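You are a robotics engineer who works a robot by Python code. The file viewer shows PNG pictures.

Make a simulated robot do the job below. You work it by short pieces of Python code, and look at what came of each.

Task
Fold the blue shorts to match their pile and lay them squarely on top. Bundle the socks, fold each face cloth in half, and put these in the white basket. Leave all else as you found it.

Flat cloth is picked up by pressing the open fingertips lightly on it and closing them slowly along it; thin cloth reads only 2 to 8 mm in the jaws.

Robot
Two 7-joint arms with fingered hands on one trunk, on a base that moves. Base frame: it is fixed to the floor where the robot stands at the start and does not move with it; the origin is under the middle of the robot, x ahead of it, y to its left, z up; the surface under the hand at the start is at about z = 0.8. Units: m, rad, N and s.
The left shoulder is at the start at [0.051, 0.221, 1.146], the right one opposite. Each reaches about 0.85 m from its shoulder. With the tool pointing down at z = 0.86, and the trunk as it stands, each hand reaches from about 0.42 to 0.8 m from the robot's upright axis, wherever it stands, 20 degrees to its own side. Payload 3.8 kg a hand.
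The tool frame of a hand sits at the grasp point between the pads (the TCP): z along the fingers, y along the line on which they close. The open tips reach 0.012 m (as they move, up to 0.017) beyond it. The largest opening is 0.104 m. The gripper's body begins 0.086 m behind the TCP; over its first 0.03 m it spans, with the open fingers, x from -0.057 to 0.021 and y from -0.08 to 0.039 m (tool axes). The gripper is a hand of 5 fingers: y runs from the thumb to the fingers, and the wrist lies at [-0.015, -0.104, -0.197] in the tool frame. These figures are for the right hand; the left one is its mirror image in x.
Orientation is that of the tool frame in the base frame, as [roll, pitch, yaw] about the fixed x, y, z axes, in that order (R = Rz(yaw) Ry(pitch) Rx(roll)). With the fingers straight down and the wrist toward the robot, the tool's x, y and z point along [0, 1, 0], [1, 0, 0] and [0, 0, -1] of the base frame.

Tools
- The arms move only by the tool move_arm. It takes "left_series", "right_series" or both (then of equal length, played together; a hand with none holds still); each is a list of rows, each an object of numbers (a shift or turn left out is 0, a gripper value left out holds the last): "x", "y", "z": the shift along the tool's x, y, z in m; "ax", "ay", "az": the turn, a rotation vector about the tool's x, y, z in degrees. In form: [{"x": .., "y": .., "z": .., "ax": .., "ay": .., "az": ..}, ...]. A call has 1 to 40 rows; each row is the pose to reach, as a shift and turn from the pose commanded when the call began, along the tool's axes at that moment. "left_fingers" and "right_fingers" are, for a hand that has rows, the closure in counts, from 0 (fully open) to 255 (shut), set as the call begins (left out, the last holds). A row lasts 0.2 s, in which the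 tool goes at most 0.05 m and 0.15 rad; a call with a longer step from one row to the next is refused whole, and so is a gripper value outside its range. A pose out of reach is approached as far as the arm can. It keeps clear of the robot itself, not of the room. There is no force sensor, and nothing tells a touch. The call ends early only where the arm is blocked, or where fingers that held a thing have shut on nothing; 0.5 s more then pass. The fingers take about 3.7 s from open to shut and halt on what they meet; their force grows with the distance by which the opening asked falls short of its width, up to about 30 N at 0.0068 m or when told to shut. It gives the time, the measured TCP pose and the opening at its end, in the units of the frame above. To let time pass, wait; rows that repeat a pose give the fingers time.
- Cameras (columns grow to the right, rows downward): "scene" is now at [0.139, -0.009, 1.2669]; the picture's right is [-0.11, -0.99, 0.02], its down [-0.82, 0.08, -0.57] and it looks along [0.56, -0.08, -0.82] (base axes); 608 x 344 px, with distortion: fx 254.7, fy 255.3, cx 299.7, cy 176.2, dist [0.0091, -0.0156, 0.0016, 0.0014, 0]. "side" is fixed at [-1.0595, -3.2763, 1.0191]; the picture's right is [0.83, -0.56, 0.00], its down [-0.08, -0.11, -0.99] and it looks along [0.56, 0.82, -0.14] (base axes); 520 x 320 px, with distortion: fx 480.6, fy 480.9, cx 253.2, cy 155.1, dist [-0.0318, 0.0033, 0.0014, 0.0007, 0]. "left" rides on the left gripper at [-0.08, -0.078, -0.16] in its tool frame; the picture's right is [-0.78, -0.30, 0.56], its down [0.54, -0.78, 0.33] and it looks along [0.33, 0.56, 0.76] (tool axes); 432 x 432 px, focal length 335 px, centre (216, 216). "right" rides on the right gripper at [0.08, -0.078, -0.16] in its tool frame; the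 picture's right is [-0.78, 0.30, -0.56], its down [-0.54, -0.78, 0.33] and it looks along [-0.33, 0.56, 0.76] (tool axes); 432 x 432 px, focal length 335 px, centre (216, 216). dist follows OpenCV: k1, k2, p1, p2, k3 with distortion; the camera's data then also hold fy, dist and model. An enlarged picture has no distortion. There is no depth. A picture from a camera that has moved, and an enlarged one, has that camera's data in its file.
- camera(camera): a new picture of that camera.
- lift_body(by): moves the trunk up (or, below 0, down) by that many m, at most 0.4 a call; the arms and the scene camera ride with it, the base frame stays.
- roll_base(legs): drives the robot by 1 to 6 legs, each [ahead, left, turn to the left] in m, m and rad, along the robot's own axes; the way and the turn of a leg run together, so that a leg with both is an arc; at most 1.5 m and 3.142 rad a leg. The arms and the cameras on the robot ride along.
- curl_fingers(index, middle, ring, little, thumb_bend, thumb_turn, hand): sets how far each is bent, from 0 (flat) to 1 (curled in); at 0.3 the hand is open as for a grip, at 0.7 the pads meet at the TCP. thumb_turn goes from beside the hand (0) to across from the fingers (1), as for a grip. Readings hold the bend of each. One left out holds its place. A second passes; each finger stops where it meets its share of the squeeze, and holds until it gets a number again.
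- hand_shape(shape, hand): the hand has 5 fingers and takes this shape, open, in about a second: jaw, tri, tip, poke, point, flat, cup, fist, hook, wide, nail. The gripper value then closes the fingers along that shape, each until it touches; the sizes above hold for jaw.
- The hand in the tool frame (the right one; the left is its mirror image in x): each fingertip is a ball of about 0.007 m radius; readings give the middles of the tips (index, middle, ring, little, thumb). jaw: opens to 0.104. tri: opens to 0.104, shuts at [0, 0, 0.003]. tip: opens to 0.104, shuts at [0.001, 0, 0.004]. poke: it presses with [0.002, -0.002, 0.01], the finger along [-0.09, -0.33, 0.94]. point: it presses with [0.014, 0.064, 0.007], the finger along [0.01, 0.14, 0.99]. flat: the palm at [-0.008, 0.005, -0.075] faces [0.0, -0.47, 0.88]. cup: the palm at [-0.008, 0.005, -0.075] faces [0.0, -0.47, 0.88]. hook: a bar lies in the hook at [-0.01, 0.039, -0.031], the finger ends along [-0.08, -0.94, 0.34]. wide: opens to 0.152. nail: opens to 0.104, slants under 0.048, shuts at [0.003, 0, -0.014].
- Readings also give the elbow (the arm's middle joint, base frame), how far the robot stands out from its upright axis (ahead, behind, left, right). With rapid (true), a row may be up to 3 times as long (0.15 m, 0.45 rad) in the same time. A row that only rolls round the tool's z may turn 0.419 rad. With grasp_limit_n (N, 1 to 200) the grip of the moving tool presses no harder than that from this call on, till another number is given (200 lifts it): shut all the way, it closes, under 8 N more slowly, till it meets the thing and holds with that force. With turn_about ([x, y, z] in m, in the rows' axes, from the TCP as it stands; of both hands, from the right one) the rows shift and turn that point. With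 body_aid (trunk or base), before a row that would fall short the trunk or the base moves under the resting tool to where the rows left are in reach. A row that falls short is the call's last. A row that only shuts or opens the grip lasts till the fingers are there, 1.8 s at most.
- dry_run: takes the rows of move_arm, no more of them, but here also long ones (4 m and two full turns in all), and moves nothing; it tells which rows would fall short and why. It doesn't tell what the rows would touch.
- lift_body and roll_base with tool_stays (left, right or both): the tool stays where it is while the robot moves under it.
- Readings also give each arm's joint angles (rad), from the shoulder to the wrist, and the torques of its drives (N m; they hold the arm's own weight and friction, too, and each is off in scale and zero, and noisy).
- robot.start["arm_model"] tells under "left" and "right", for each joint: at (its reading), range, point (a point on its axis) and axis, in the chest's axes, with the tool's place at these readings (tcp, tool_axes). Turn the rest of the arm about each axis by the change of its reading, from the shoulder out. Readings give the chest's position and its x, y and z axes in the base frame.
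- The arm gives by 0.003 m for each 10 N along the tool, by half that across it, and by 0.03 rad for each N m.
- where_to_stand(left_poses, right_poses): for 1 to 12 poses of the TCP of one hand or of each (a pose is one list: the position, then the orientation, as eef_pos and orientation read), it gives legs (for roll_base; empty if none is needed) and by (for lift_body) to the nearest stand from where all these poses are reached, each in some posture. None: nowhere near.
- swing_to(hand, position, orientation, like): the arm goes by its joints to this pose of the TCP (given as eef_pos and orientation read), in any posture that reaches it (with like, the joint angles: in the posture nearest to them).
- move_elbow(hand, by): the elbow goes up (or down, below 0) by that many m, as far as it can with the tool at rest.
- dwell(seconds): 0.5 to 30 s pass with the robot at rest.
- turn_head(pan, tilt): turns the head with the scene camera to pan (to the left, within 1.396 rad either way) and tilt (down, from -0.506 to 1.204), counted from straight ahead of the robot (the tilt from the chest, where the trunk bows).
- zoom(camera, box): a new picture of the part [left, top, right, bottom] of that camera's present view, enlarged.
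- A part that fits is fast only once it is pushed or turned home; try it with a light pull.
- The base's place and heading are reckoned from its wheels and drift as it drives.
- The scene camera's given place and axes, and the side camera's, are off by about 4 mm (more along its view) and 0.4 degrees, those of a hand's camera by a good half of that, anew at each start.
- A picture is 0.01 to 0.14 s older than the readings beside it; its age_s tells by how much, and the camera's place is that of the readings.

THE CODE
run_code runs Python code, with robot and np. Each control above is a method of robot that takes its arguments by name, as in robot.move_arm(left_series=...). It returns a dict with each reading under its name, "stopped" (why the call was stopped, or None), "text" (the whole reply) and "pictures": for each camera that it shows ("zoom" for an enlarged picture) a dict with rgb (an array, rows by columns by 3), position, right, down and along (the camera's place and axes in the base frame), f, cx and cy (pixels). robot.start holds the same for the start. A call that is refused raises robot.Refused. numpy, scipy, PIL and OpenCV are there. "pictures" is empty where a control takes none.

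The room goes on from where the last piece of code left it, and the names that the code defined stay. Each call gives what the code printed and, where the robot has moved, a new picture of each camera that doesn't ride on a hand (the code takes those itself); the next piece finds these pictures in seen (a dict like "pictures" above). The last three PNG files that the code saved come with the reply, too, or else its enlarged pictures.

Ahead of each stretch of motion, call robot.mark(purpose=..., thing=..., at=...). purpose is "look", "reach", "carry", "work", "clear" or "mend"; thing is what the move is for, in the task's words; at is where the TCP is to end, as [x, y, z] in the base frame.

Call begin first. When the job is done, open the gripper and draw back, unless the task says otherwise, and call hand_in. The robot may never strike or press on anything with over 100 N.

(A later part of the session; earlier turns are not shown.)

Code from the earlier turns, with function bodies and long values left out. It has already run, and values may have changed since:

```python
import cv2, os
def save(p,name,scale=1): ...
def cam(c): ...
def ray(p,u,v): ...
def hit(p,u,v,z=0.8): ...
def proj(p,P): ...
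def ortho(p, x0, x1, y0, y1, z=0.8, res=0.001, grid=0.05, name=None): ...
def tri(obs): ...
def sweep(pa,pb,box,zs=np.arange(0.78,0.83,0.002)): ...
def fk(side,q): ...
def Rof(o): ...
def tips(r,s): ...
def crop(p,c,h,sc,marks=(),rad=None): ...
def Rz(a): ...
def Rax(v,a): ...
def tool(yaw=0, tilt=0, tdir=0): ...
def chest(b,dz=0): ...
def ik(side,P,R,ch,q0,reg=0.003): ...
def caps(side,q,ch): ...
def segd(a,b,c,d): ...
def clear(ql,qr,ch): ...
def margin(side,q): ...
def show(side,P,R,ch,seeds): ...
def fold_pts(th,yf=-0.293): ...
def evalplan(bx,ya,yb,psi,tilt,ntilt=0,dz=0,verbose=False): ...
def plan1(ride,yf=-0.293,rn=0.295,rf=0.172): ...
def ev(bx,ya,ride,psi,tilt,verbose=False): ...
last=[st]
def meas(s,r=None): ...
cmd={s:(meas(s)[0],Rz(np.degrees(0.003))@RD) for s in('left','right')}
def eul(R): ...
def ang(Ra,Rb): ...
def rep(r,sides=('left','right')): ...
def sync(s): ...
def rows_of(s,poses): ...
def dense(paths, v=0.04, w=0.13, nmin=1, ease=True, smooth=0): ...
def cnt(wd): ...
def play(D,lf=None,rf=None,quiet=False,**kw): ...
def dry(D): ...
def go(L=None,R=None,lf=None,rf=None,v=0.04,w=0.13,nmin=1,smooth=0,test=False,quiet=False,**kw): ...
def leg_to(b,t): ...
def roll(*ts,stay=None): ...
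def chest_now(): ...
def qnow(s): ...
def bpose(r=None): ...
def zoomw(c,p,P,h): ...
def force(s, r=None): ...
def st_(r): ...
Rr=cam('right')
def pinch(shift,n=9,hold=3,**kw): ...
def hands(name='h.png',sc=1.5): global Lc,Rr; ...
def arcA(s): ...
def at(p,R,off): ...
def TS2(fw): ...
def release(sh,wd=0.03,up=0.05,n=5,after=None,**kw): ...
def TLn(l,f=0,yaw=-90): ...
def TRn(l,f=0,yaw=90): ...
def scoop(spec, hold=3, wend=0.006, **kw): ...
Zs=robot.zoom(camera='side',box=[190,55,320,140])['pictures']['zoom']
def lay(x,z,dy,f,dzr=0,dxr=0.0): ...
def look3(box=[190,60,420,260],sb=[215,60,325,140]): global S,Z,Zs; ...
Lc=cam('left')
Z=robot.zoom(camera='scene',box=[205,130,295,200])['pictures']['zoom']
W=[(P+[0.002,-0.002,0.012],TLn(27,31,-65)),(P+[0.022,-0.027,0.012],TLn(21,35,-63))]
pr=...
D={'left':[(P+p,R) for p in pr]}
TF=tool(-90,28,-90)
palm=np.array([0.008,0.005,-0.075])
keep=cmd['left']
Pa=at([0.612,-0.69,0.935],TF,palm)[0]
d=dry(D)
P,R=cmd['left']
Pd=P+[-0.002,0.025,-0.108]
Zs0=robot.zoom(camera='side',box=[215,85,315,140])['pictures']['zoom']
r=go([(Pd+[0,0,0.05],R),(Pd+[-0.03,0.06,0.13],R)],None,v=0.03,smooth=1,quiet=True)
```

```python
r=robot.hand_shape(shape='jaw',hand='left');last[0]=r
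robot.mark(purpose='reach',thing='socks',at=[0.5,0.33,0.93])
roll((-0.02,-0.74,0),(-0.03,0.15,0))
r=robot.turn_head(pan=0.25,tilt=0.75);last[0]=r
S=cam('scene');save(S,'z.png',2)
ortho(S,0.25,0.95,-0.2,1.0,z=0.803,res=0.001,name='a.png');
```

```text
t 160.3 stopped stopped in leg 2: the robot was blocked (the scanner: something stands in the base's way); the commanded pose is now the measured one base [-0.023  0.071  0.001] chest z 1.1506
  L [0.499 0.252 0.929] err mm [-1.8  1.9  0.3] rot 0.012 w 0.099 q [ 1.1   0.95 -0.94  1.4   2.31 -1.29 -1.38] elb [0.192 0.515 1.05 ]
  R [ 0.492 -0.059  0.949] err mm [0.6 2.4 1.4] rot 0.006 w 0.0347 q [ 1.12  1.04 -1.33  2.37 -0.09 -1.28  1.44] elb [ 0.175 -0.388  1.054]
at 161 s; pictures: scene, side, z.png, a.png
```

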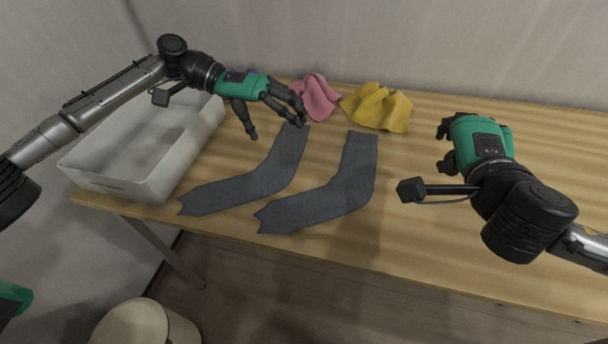

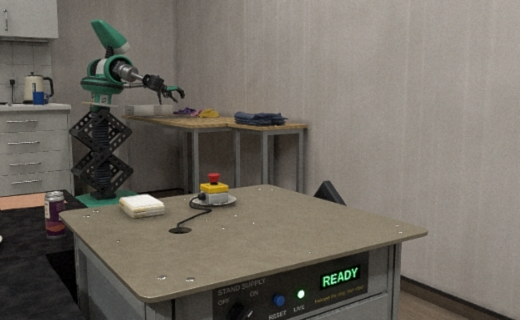

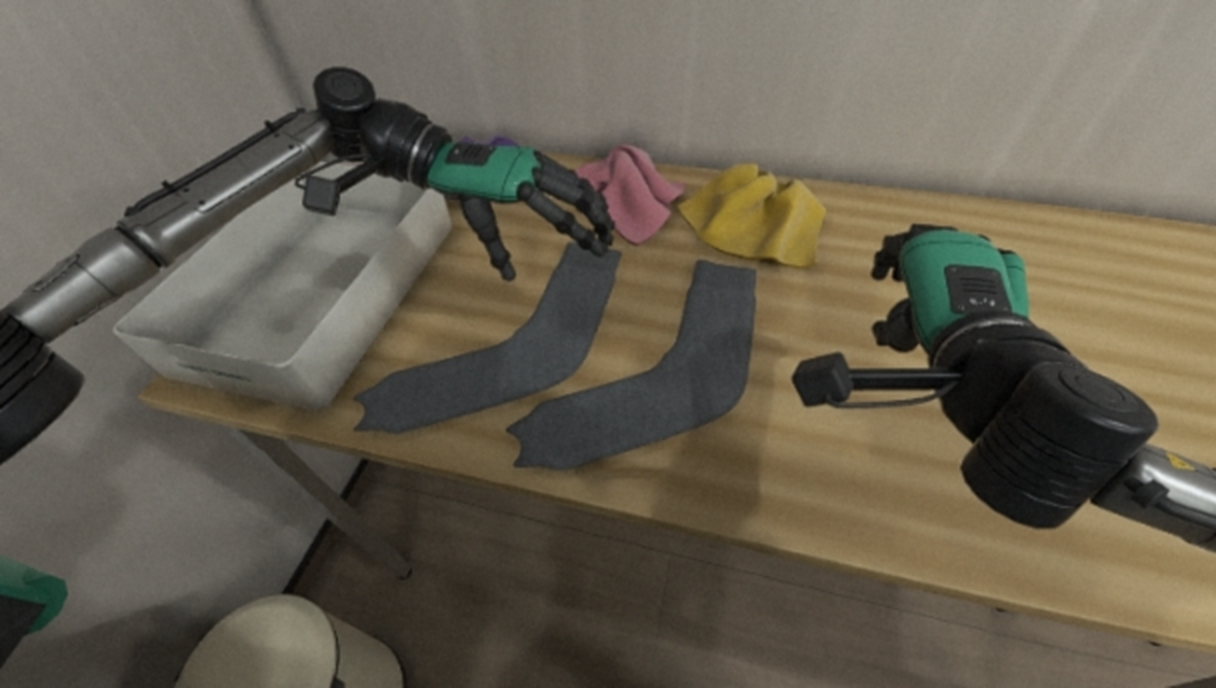

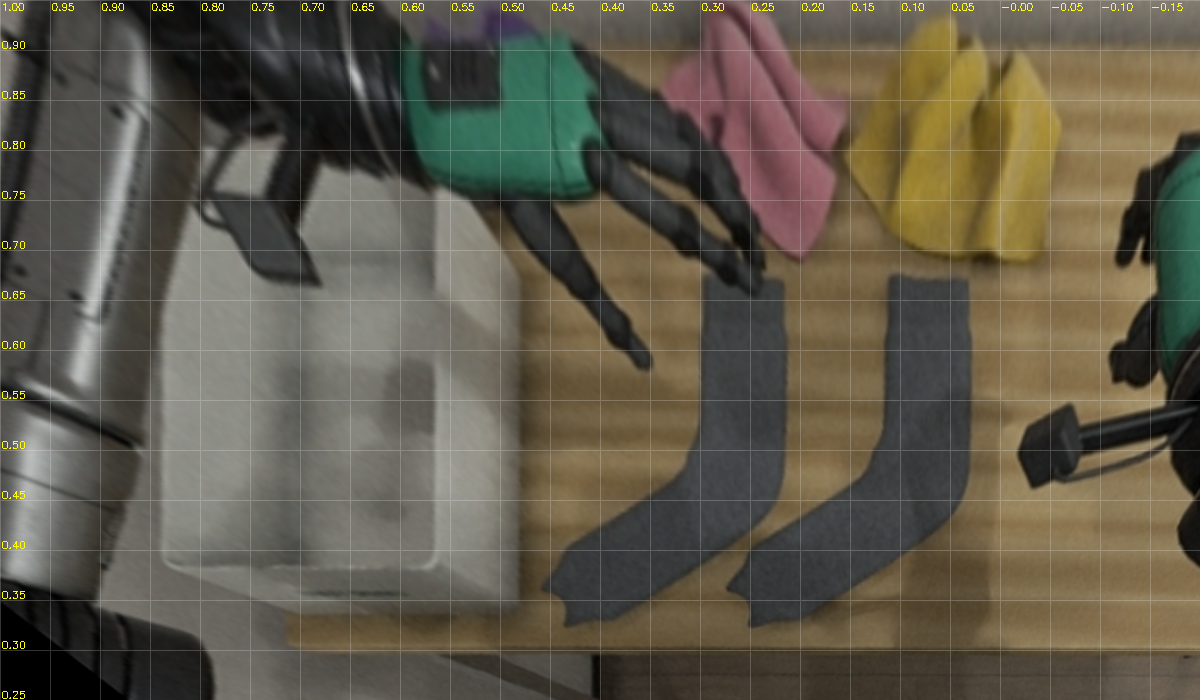

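```python
Zb=robot.zoom(camera='scene',box=[45,70,245,215])['pictures']['zoom'];save(Zb,'b.png',2)
Zk=robot.zoom(camera='scene',box=[165,110,395,245])['pictures']['zoom'];save(np.clip(Zk['rgb']*1.3,0,255),'k.png',2)
ortho(Zk,0.28,0.72,-0.02,0.5,z=0.803,res=0.0005,name='a.png')
for z in (0.3,0.35,0.4): print(z,hit(S,140,298,z),hit(S,169,325,z),hit(S,88,343,z))
print(hit(S,201,338,0.0))
for z in (0.88,0.885,0.89): print(z,[hit(S,u/2,v/2,z) for u,v in((116,328),(288,364))])
```

```text
0.3 [0.201 0.746 0.3  ] [0.151 0.594 0.3  ] [0.035 0.833 0.3  ]
0.35 [0.197 0.712 0.35 ] [0.15  0.568 0.35 ] [0.039 0.795 0.35 ]
0.4 [0.193 0.679 0.4  ] [0.148 0.542 0.4  ] [0.043 0.757 0.4  ]
[0.152 0.585 0.   ]
0.88 [array([0.344, 0.708, 0.88 ]), array([0.342, 0.485, 0.88 ])]
0.885 [array([0.341, 0.7  , 0.885]), array([0.339, 0.48 , 0.885])]
0.89 [array([0.338, 0.693, 0.89 ]), array([0.336, 0.475, 0.89 ])]
at 161 s; pictures: b.png, k.png, a.png
```

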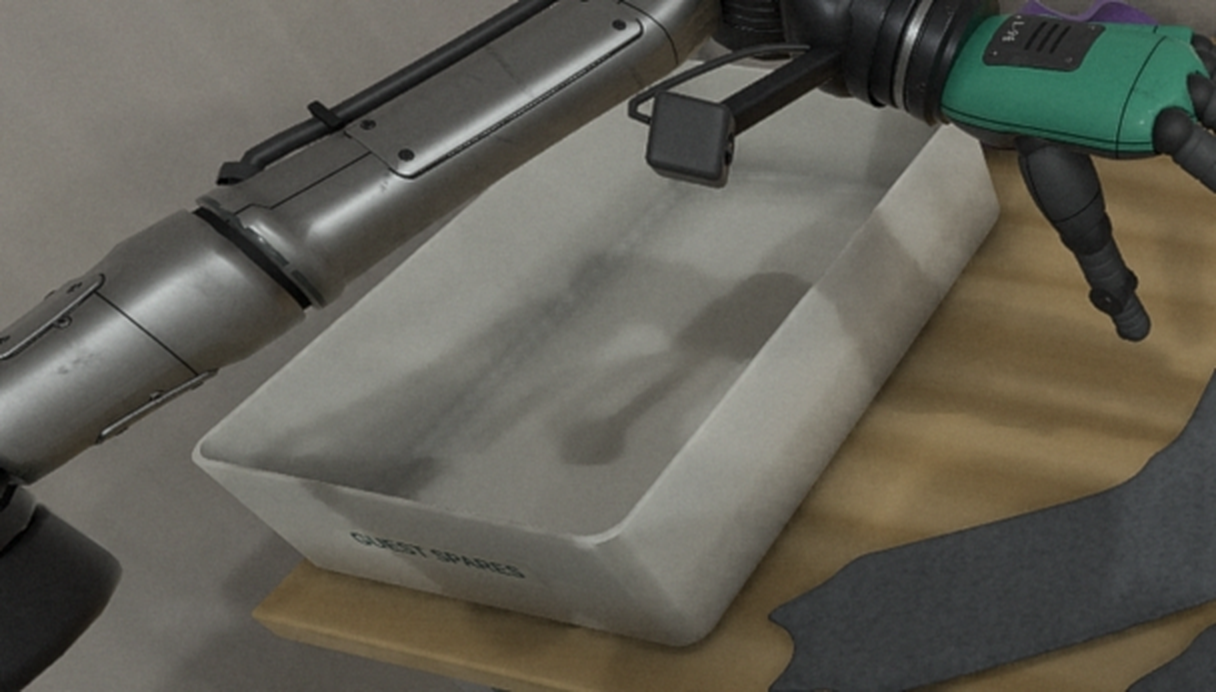

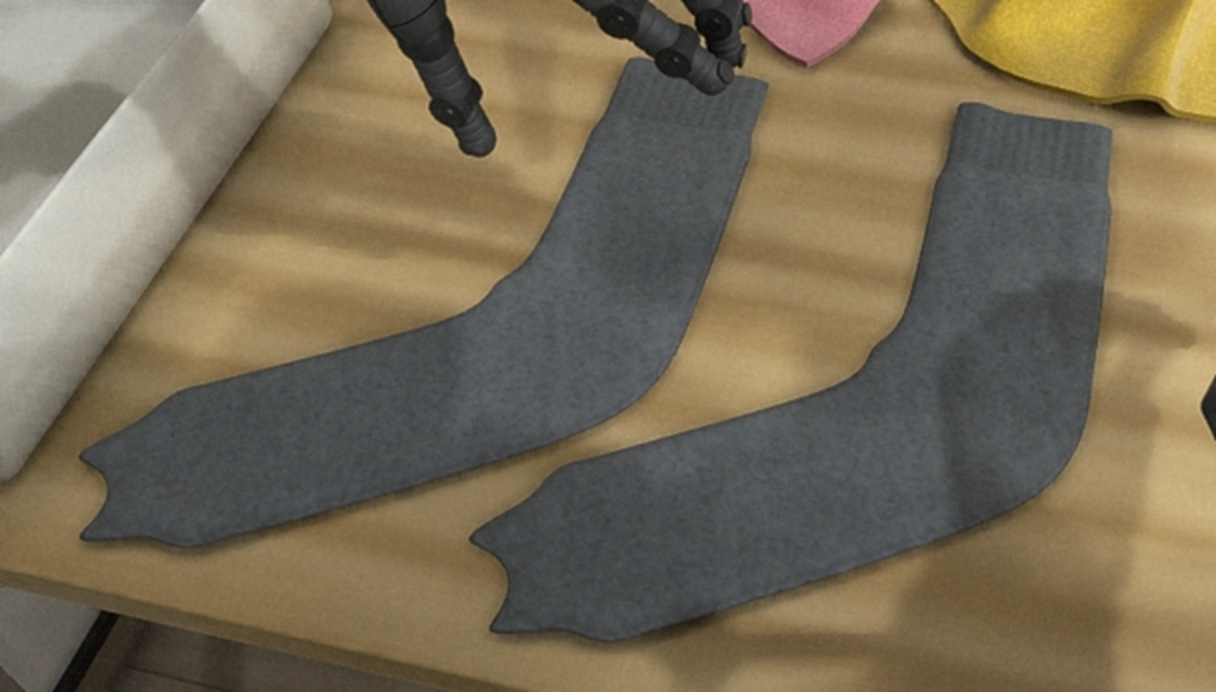

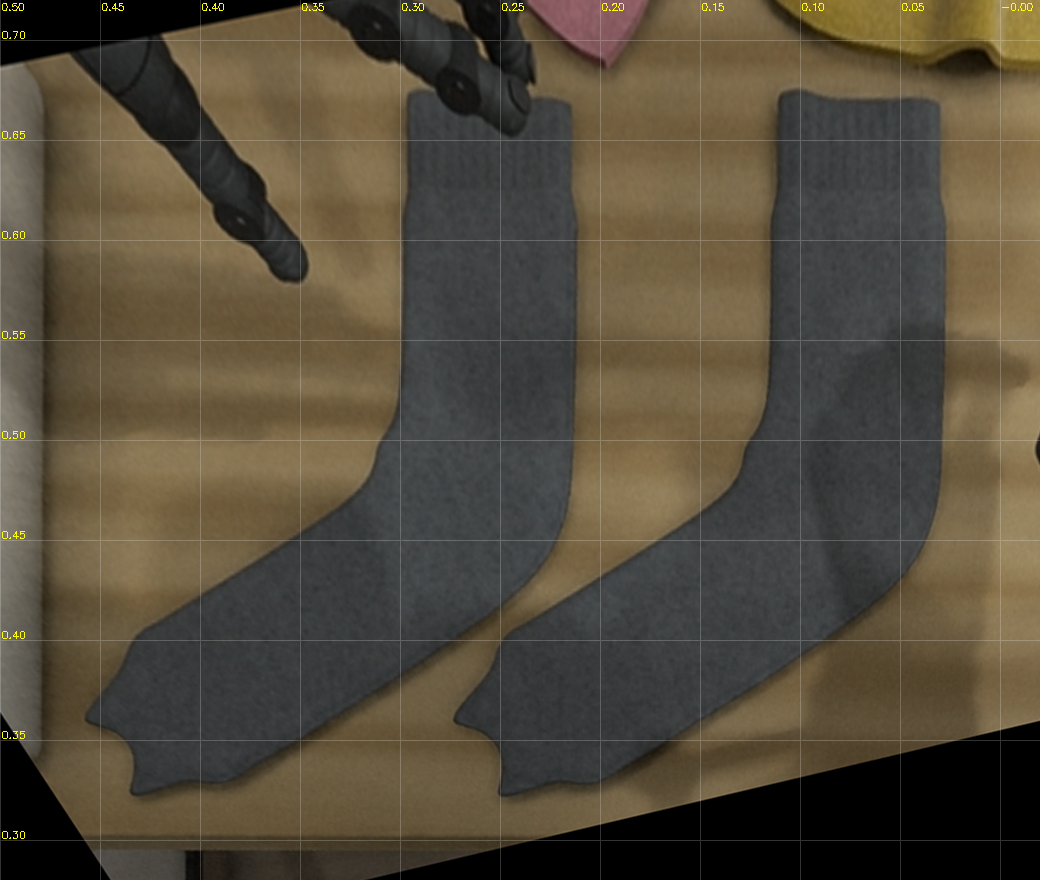

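```python
def test2(b,seqL,seqR,ql=None,qr=None):
    ch=chest([b[0],b[1],np.radians(b[2])]);ql=np.array([1.05,0.6,-0.8,1.9,0.8,-1.5,0.5]) if ql is None else ql;qr=np.array([1.05,0.6,-0.8,1.9,0.8,-1.5,0.5]) if qr is None else qr
    for a,c in zip(seqL,seqR):
        ql,el=ik('left',a[0],a[1],ch,ql);qr,er=ik('right',c[0],c[1],ch,qr)
        print('  ',b,'L',ql.round(2),round(el,3),'R',qr.round(2),round(er,3),np.array(clear(ql,qr,ch)))
for b in((-0.023,0.071,0),(0.03,0.07,0),(0.0,0.05,20),(0.02,0.05,15)):
    test2(b,[([0.367,0.405,0.81],tool(-30)),([0.372,0.21,0.81],tool(-30))],[([0.64,0.256,0.815],tool(20)),([0.64,0.07,0.815],tool(20))])
```

```text
(-0.023, 0.071, 0) L [ 0.17  1.86 -0.64  2.18  1.42 -0.26  0.06] 0.0 R [ 1.45 -0.37 -1.57  0.39  1.01 -0.77  0.62] 0.02 [0.157 0.125]
   (-0.023, 0.071, 0) L [ 0.36  1.04 -0.66  2.35  0.63 -1.1   0.51] 0.0 R [ 1.48  0.27 -1.6   1.08  1.02 -0.84  0.66] 0.0 [0.153 0.136]
   (0.03, 0.07, 0) L [ 0.25  2.03 -0.87  2.32  1.02 -0.09  0.45] 0.0 R [ 1.23 -0.31 -1.1   0.71  0.43 -1.04  0.65] 0.0 [0.161 0.12 ]
   (0.03, 0.07, 0) L [ 0.61  1.27 -1.04  2.48  0.55 -0.97  0.78] 0.007 R [ 1.05  0.29 -1.01  1.39  0.56 -1.16  0.55] 0.0 [0.148 0.094]
   (0.0, 0.05, 20) L [ 0.58  1.11 -0.68  1.97  1.28 -0.93 -0.28] 0.0 R [ 1.13  0.14 -0.96  1.07  0.39 -1.19  0.77] 0.0 [0.161 0.17 ]
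   (0.0, 0.05, 20) L [ 0.66  0.7  -0.93  2.16  0.7  -1.19  0.24] 0.0 R [ 0.88  0.69 -0.82  1.61  0.57 -1.2   0.69] 0.0 [0.153 0.14 ]
   (0.02, 0.05, 15) L [ 0.37  1.39 -0.59  2.1   1.37 -0.73 -0.22] 0.0 R [ 1.14  0.04 -1.01  1.04  0.38 -1.19  0.78] 0.0 [0.161 0.158]
   (0.02, 0.05, 15) L [ 0.51  0.84 -0.82  2.3   0.66 -1.17  0.31] 0.0 R [ 0.92  0.6  -0.88  1.61  0.54 -1.22  0.69] 0.0 [0.153 0.118]
at 161 s; pictures: none, as the robot has not moved
```

```python
robot.mark(purpose='reach',thing='socks',at=[0.368,0.403,0.845])
roll((0.0,0.045,20))
Lw=[([0.39,0.385,0.90],tool(-50,10,-60)),([0.368,0.403,0.845],tool(-33,1,-33))]
Rw=[([0.60,0.20,0.89],tool(14,14,14)),([0.635,0.256,0.85],tool(8,1,8))]
d=go(Lw,Rw,test=True,smooth=1)
if 'every row is in reach' in d['text']:
    go(Lw,Rw,lf=cnt(0.04),rf=cnt(0.04),smooth=1,nmin=11)
    hands();S=cam('scene')
    a=ortho(Lc,0.28,0.50,0.28,0.5,z=0.80,res=0.0004,grid=0.02);b_=ortho(Rr,0.52,0.74,0.14,0.36,z=0.807,res=0.0004,grid=0.02)
    save(np.hstack([a,b_]),'a.png')
```

```text
t 163.1 stopped None base [-0.001  0.045  0.352] chest z 1.1506
  L [0.427 0.395 0.929] err mm [-2.8  1.5  0.5] rot 0.012 w 0.099 q [ 1.1   0.95 -0.94  1.4   2.31 -1.29 -1.38] elb [0.048 0.537 1.05 ]
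  R [0.528 0.1   0.95 ] err mm [-0.6  2.5  1.5] rot 0.007 w 0.0347 q [ 1.12  1.04 -1.33  2.37 -0.09 -1.28  1.44] elb [ 0.343 -0.317  1.054]
8 rows: every row is in reach
left fingertips at the last pose, as now bent (base frame): [[0.411, 0.368, 0.843], [0.42, 0.382, 0.842], [0.43, 0.396, 0.846], [0.435, 0.41, 0.865], [0.314, 0.436, 0.843]]
right fingertips at the last pose, as now bent (base frame): [[0.657, 0.269, 0.848], [0.66, 0.252, 0.848], [0.662, 0.237, 0.852], [0.666, 0.221, 0.864], [0.608, 0.256, 0.848]]
t 166.4 stopped None base [-0.     0.045  0.351] chest z 1.1505
  L [0.365 0.404 0.845] err mm [-3.1  1.3 -0.2] rot 0.012 w 0.0393 q [ 1.06  1.27 -1.16  1.99  1.52 -0.81 -0.31] elb [-0.033  0.558  1.087]
  R [0.634 0.259 0.852] err mm [-1.   3.4  1.7] rot 0.007 w 0.0386 q [ 1.32  0.16 -1.22  1.1   0.5  -1.31  1.13] elb [ 0.387 -0.069  1.041]
at 166 s; pictures: scene, side, h.png, a.png
```

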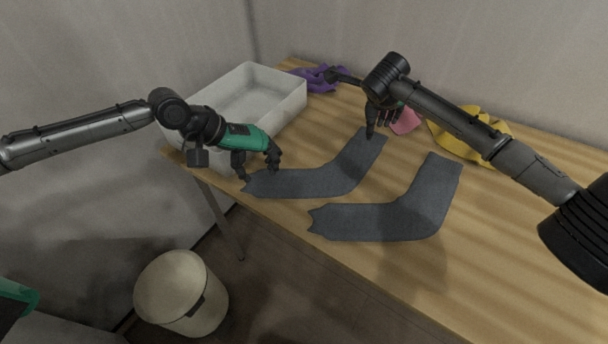

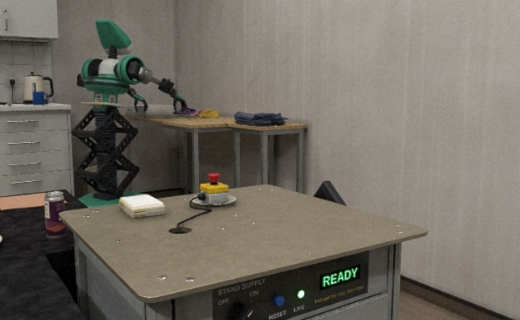

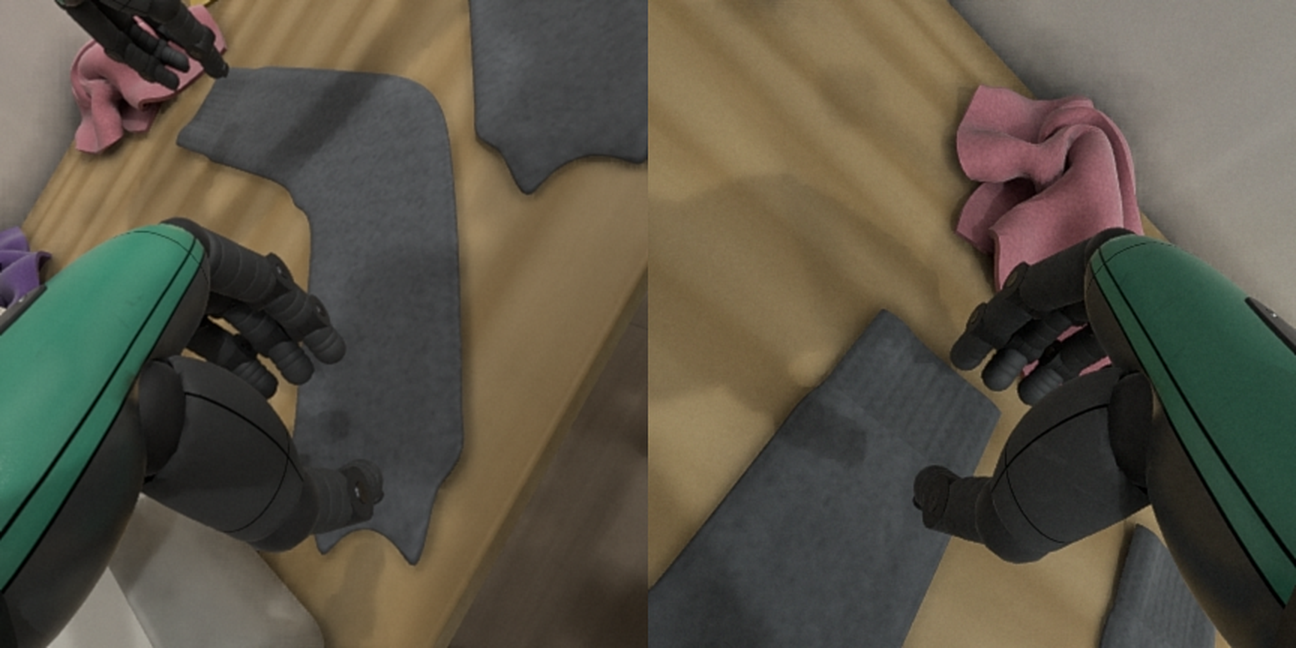

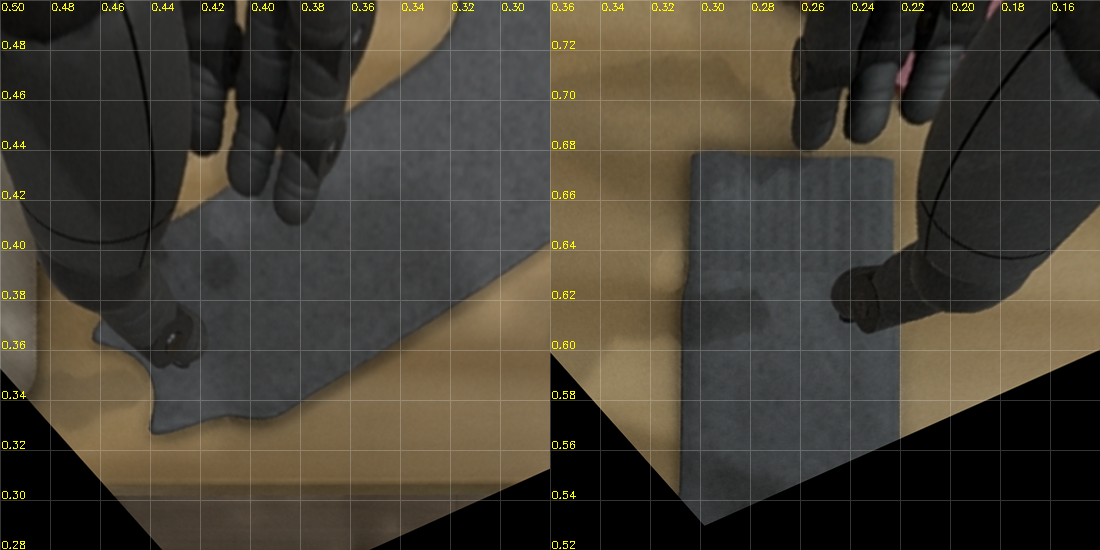

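```python
def syncxy(*ss):
    for s in ss or ('left','right'):
        P=cmd[s][0].copy();P[:2]=meas(s)[0][:2];cmd[s]=(P,cmd[s][1])
syncxy()
robot.mark(purpose='reach',thing='socks',at=[0.371,0.411,0.808])
st_(last[0])
r=go([([0.371,0.411,0.825],tool(-33,1,-33)),([0.371,0.411,0.808],tool(-33,1,-33))],[([0.641,0.265,0.833],tool(5,1,5)),([0.641,0.265,0.817],tool(5,1,5))],v=0.01,quiet=True);st_(r)
```

```text
left z 0.8448 dz -0.2 Fz -21.8 w 0.0393 tq [10.37, 5.08, 8.01, 1.78, 0.28, 0.9, -0.07] tipz [0.841 0.841 0.842]
    right z 0.8517 dz 1.7 Fz -24.4 w 0.0386 tq [17.13, -0.42, 4.05, 4.08, -0.52, 0.19, 0.09] tipz [0.849 0.849 0.848]
    left z 0.8102 dz 2.2 Fz -17.5 w 0.0399 tq [9.11, 4.33, 5.88, 1.53, -0.13, 0.45, -0.06] tipz [0.806 0.806 0.807]
    right z 0.8191 dz 2.1 Fz -23.0 w 0.0389 tq [15.78, -0.51, 3.71, 3.73, -0.5, 0.1, 0.02] tipz [0.816 0.816 0.815]
at 168 s; pictures: scene, side
```

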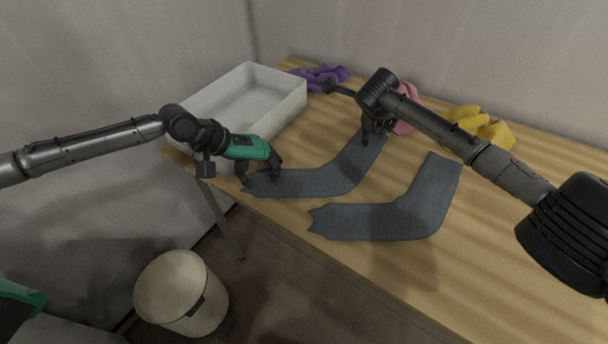

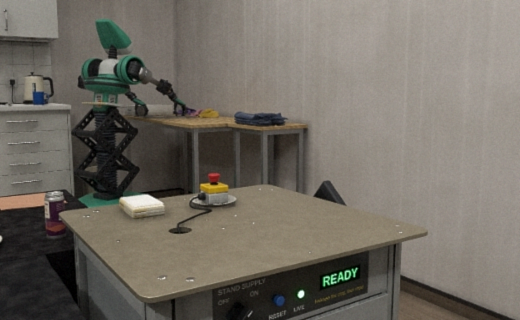

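```python
robot.mark(purpose='carry',thing='socks',at=[0.386,0.37,0.90])
r=pinch({'left':cmd['left'][1]@[0,0.017,0],'right':cmd['right'][1]@[0,-0.017,0]+[0,0,-0.002]},n=7,hold=3)
Pl,Rl=cmd['left'];Pr,Rq=cmd['right'];print(Pl,Pr)
r=go([(Pl+[0,-0.005,0.04],Rl),(Pl+[0,-0.04,0.10],Rl)],[(Pr+[0,-0.005,0.04],Rq),(Pr+[0,-0.04,0.10],Rq)],v=0.025,smooth=1)
hands();S=cam('scene')
```

```text
left z 0.8114 dz 3.1 Fz -17.1 w 0.0 tq [8.98, 4.71, 6.03, 1.83, 0.01, 0.26, 0.0] tipz [0.807 0.806 0.806]
    right z 0.8188 dz 4.1 Fz -19.4 w 0.0 tq [13.49, -0.16, 2.89, 3.16, -0.09, 0.06, 0.07] tipz [0.814 0.815 0.816]
[0.385 0.402 0.808] [0.624 0.264 0.815]
t 172.0 stopped None base [-0.     0.045  0.351] chest z 1.1501
  L [0.386 0.362 0.909] err mm [ 0.2 -0.   0.3] rot 0.012 w 0.0 q [ 1.2   1.18 -1.12  2.06  1.47 -0.98 -0.11] elb [-0.001  0.557  1.089]
  R [0.623 0.224 0.916] err mm [-1.   0.2  1.8] rot 0.005 w 0.0 q [ 1.38  0.3  -1.18  1.34  0.56 -1.5   1.17] elb [ 0.402 -0.106  1.06 ]
at 173 s; pictures: scene, side, h.png
```

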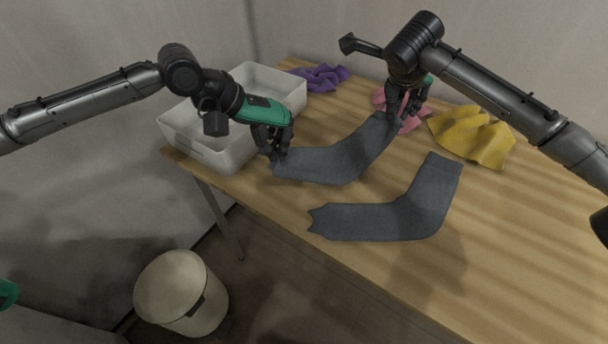

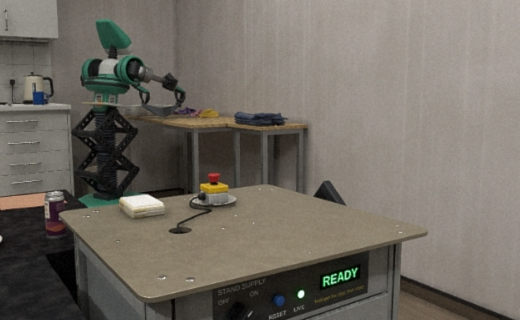

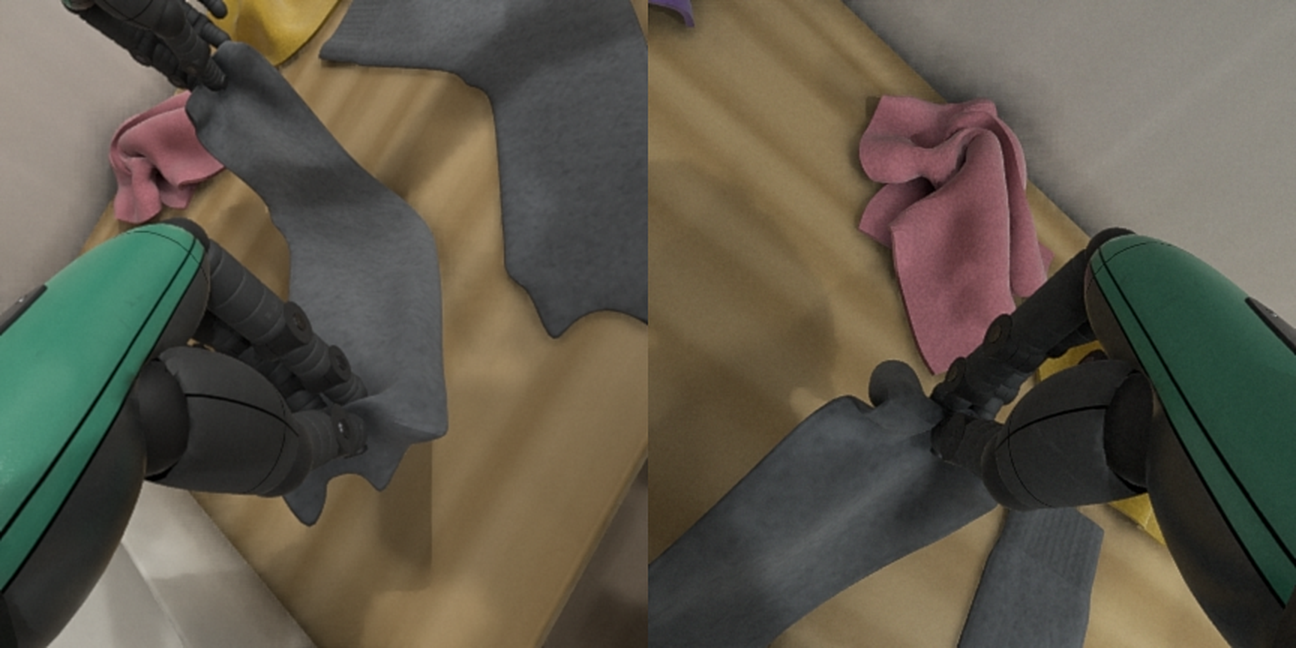

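```python
Zk=robot.zoom(camera='scene',box=[255,95,475,250])['pictures']['zoom'];save(np.clip(Zk['rgb']*1.3,0,255),'k.png',2)
print(tri([(S,345,184),(Lc,432/1.5,232/1.5)]))
ortho(Zk,0.28,0.72,-0.02,0.5,z=0.803,res=0.0005,name='a.png')
Zs=robot.zoom(camera='side',box=[120,85,230,135])['pictures']['zoom'];save(np.clip(Zs['rgb']*1.3,0,255),'s.png',2)
```

```text
(array([0.466, 0.241, 0.802]), [np.float64(0.0015073835860187755), np.float64(0.0015073835860186864)])
at 176 s; pictures: k.png, a.png, s.png
```

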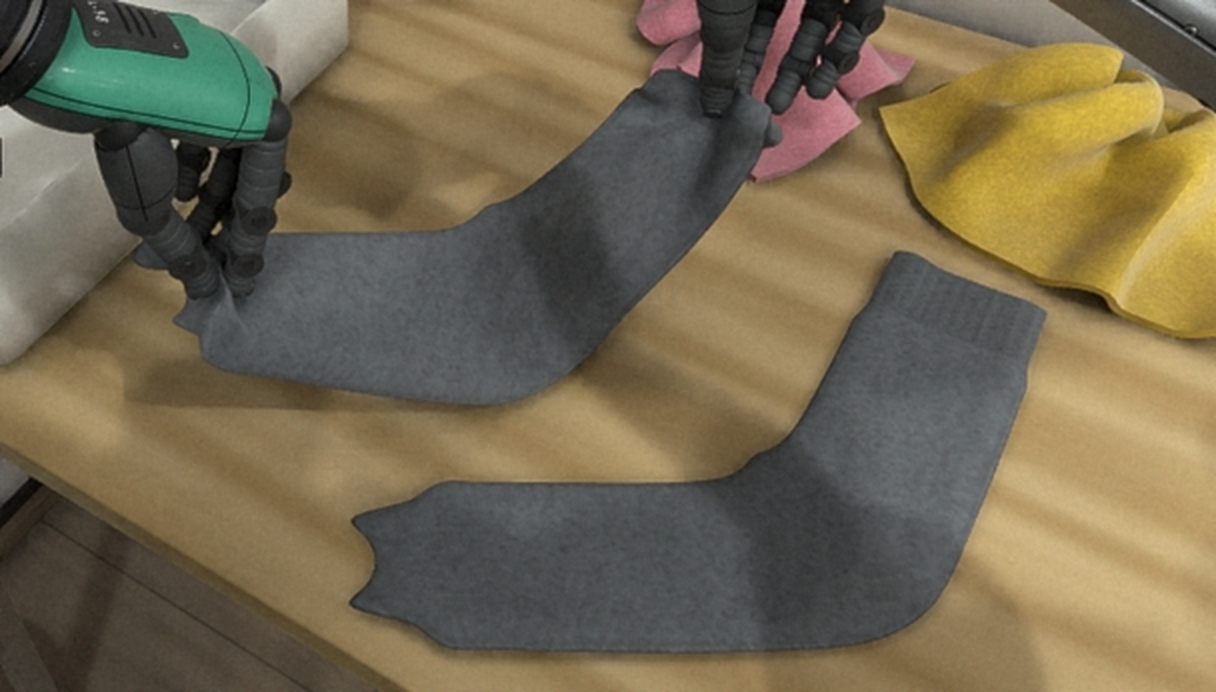

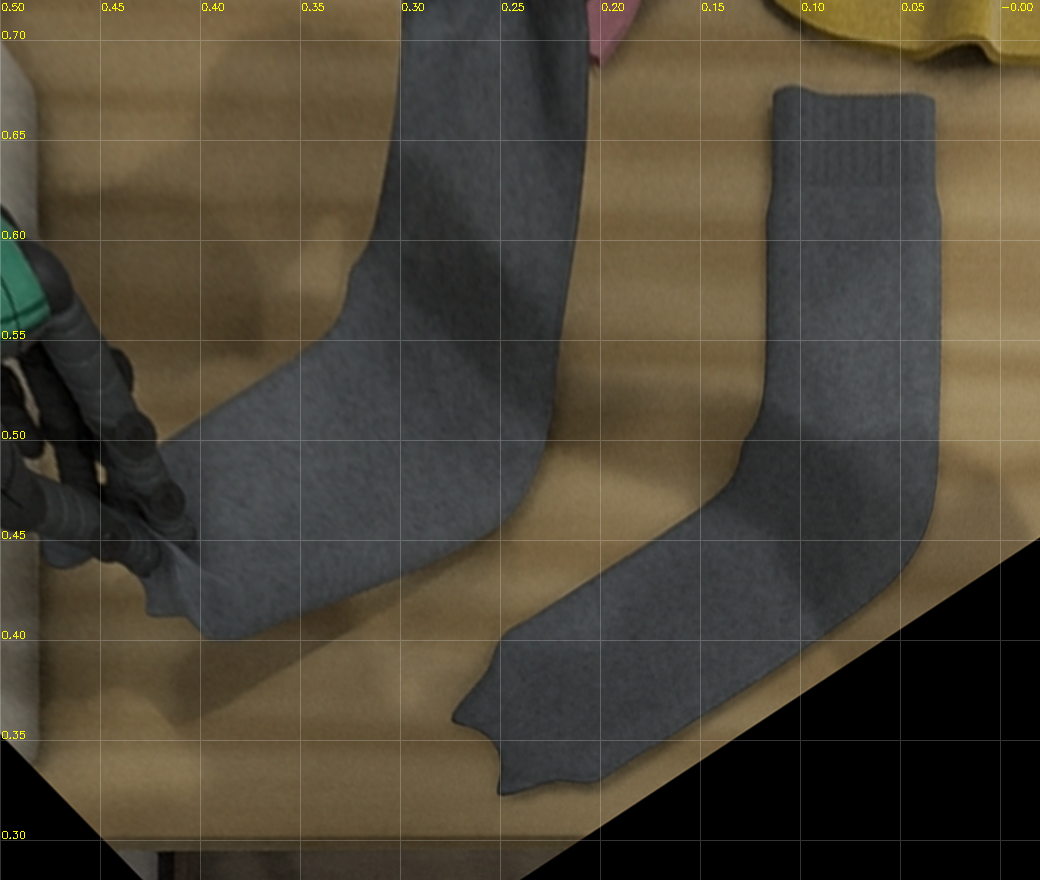

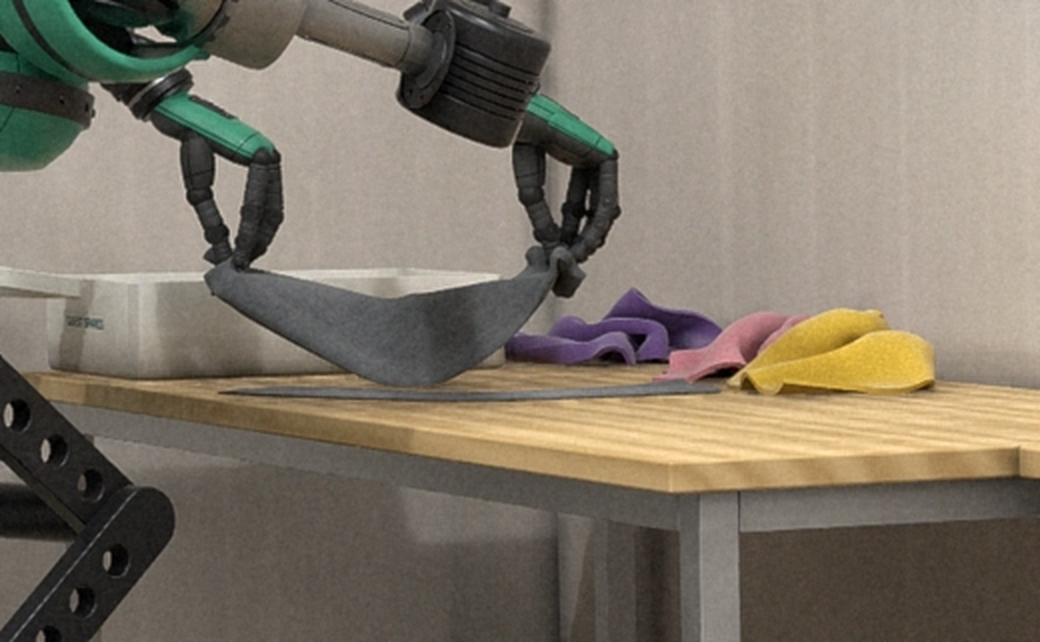

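```python
def off(d,dl=(0,0,0)): return (Pl+np.array(d)+dl,Rl),(Pr+np.array(d),Rq)
sb=np.array([0.005,-0.009,0])
K=[off([-0.01,-0.09,0.128]),off([-0.028,-0.222,0.128]),off([-0.028,-0.235,0.103]),off([-0.02,-0.218,0.07],sb*0.4),off([-0.008,-0.197,0.036],sb*0.8),off([0,-0.185,0.012],sb)]
d=go([k[0] for k in K],[k[1] for k in K],test=True,v=0.025)
if 'every row is in reach' in d['text']:
    robot.mark(purpose='carry',thing='socks',at=K[-1][0][0].tolist())
    go([k[0] for k in K],[k[1] for k in K],v=0.018,smooth=1)
    hands();Zk=robot.zoom(camera='scene',box=[275,115,495,270])['pictures']['zoom'];save(np.clip(Zk['rgb']*1.3,0,255),'k.png',2)
```

```text
15 rows: every row is in reach
left fingertips at the last pose, as now bent (base frame): [[0.393, 0.199, 0.816], [0.402, 0.216, 0.815], [0.407, 0.232, 0.821], [0.415, 0.243, 0.833], [0.385, 0.212, 0.817]]
right fingertips at the last pose, as now bent (base frame): [[0.628, 0.086, 0.823], [0.629, 0.072, 0.824], [0.627, 0.052, 0.828], [0.63, 0.036, 0.84], [0.617, 0.079, 0.825]]
t 180.0 stopped None base [-0.     0.045  0.351] chest z 1.1501
  L [0.392 0.208 0.821] err mm [ 1.5 -0.   0.3] rot 0.010 w 0.0 q [ 1.13  0.82 -1.36  2.1   0.89 -0.95  0.39] elb [0.082 0.516 1.029]
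  R [0.625 0.079 0.828] err mm [0.5 0.3 1.1] rot 0.002 w 0.0 q [ 1.11  0.74 -1.14  1.68  0.54 -1.32  1.17] elb [ 0.372 -0.241  1.022]
at 180 s; pictures: scene, side, h.png, k.png
```

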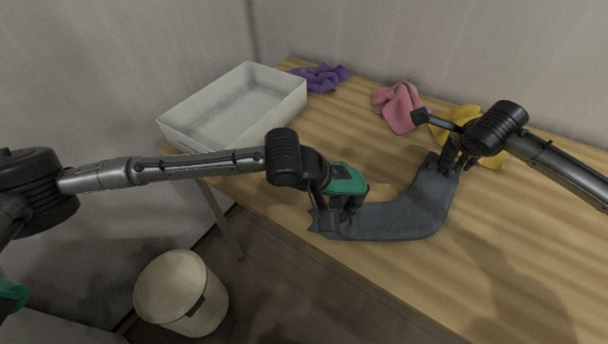

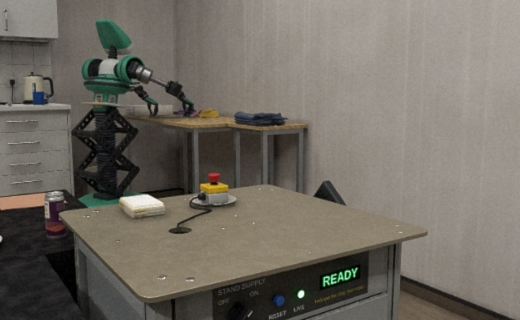

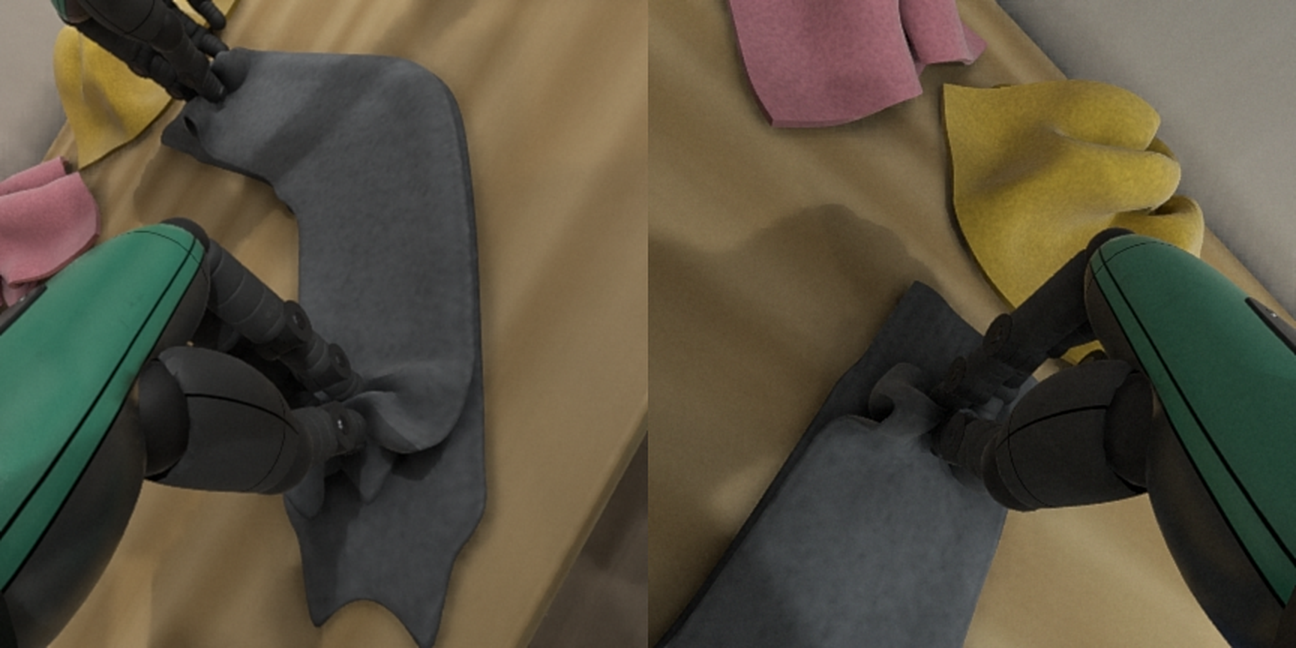

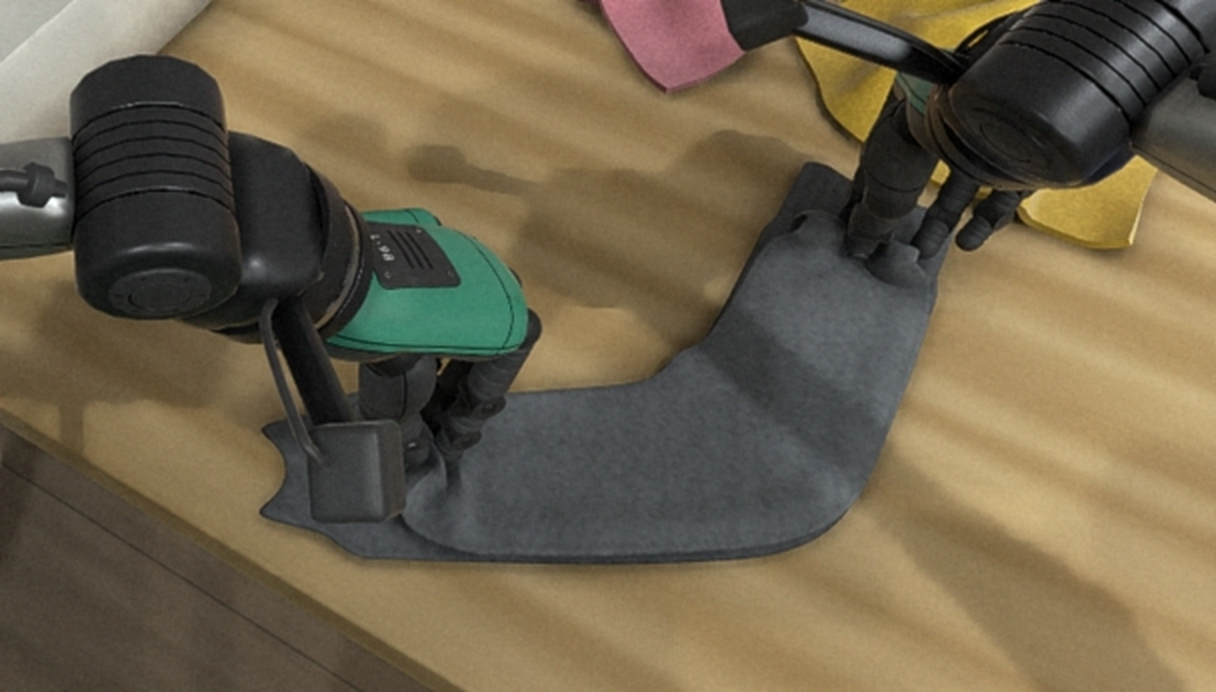

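```python
Pl,Rl=cmd['left'];Pr,Rq=cmd['right']
robot.mark(purpose='clear',thing='socks',at=[0.40,0.30,0.92])
D={'left':[],'right':[]}
for i in range(7):
    t=(i+1)/7
    D['left'].append((Pl+Rl@[0,-0.018*t,0]+[0,0,-0.002*min(1,3*t)],Rl));D['right'].append((Pr+Rq@[0,0.018*t,0]+[0,0,-0.002*min(1,3*t)],Rq))
for dz,o in((0.004,0.006),(0.018,0.010),(0.045,0.010)):
    D['left'].append((Pl+Rl@[0,-0.018-o,0]+[0,0,dz],Rl));D['right'].append((Pr+Rq@[0,0.018+o,0]+[0,0,dz],Rq))
play(D,lf=cnt(0.04),rf=cnt(0.04),quiet=True)
TH=tool(61,0.6,61)
Lw=[([0.40,0.30,0.92],tool(-15)),([0.45,0.37,0.96],tool(5))];Rw=[([0.56,0.08,0.89],tool(33)),([0.465,0.09,0.86],TH)]
robot.mark(purpose='reach',thing='socks',at=Rw[-1][0])
d=go(Lw,Rw,test=True,smooth=1)
if 'every row is in reach' in d['text']:
    go(Lw,Rw,rf=0,smooth=1,nmin=11);syncxy()
    hands();Zk=robot.zoom(camera='scene',box=[275,115,495,270])['pictures']['zoom'];save(np.clip(Zk['rgb']*1.3,0,255),'k.png',2)
    a=ortho(Rr,0.38,0.60,-0.02,0.22,z=0.807,res=0.0004,grid=0.02)
    for t in tips(last[0],'right'): cv2.circle(a,(int((0.22-t[1])/0.0004),int((0.60-t[0])/0.0004)),17,(255,0,0),1)
    save(np.clip(a*1.3,0,255),'a.png')
```

```text
9 rows: every row is in reach
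left fingertips at the last pose, as now bent (base frame): [[0.478, 0.368, 0.956], [0.476, 0.385, 0.956], [0.475, 0.402, 0.96], [0.476, 0.417, 0.972], [0.423, 0.368, 0.957]]
right fingertips at the last pose, as now bent (base frame): [[0.473, 0.116, 0.857], [0.488, 0.108, 0.857], [0.503, 0.101, 0.861], [0.518, 0.095, 0.873], [0.452, 0.065, 0.857]]
t 185.5 stopped None base [-0.001  0.045  0.351] chest z 1.1509
  L [0.451 0.371 0.96 ] err mm [0.8 1.5 0.3] rot 0.012 w 0.0389 q [ 1.39  0.95 -1.16  1.98  1.03 -1.29  0.74] elb [0.068 0.543 1.096]
  R [0.466 0.09  0.86 ] err mm [ 0.6 -0.1  0.3] rot 0.009 w 0.103 q [ 1.06  1.08 -1.14  2.17  1.   -0.98  0.37] elb [ 0.335 -0.328  1.057]
at 185 s; pictures: scene, side, h.png, k.png, a.png
```

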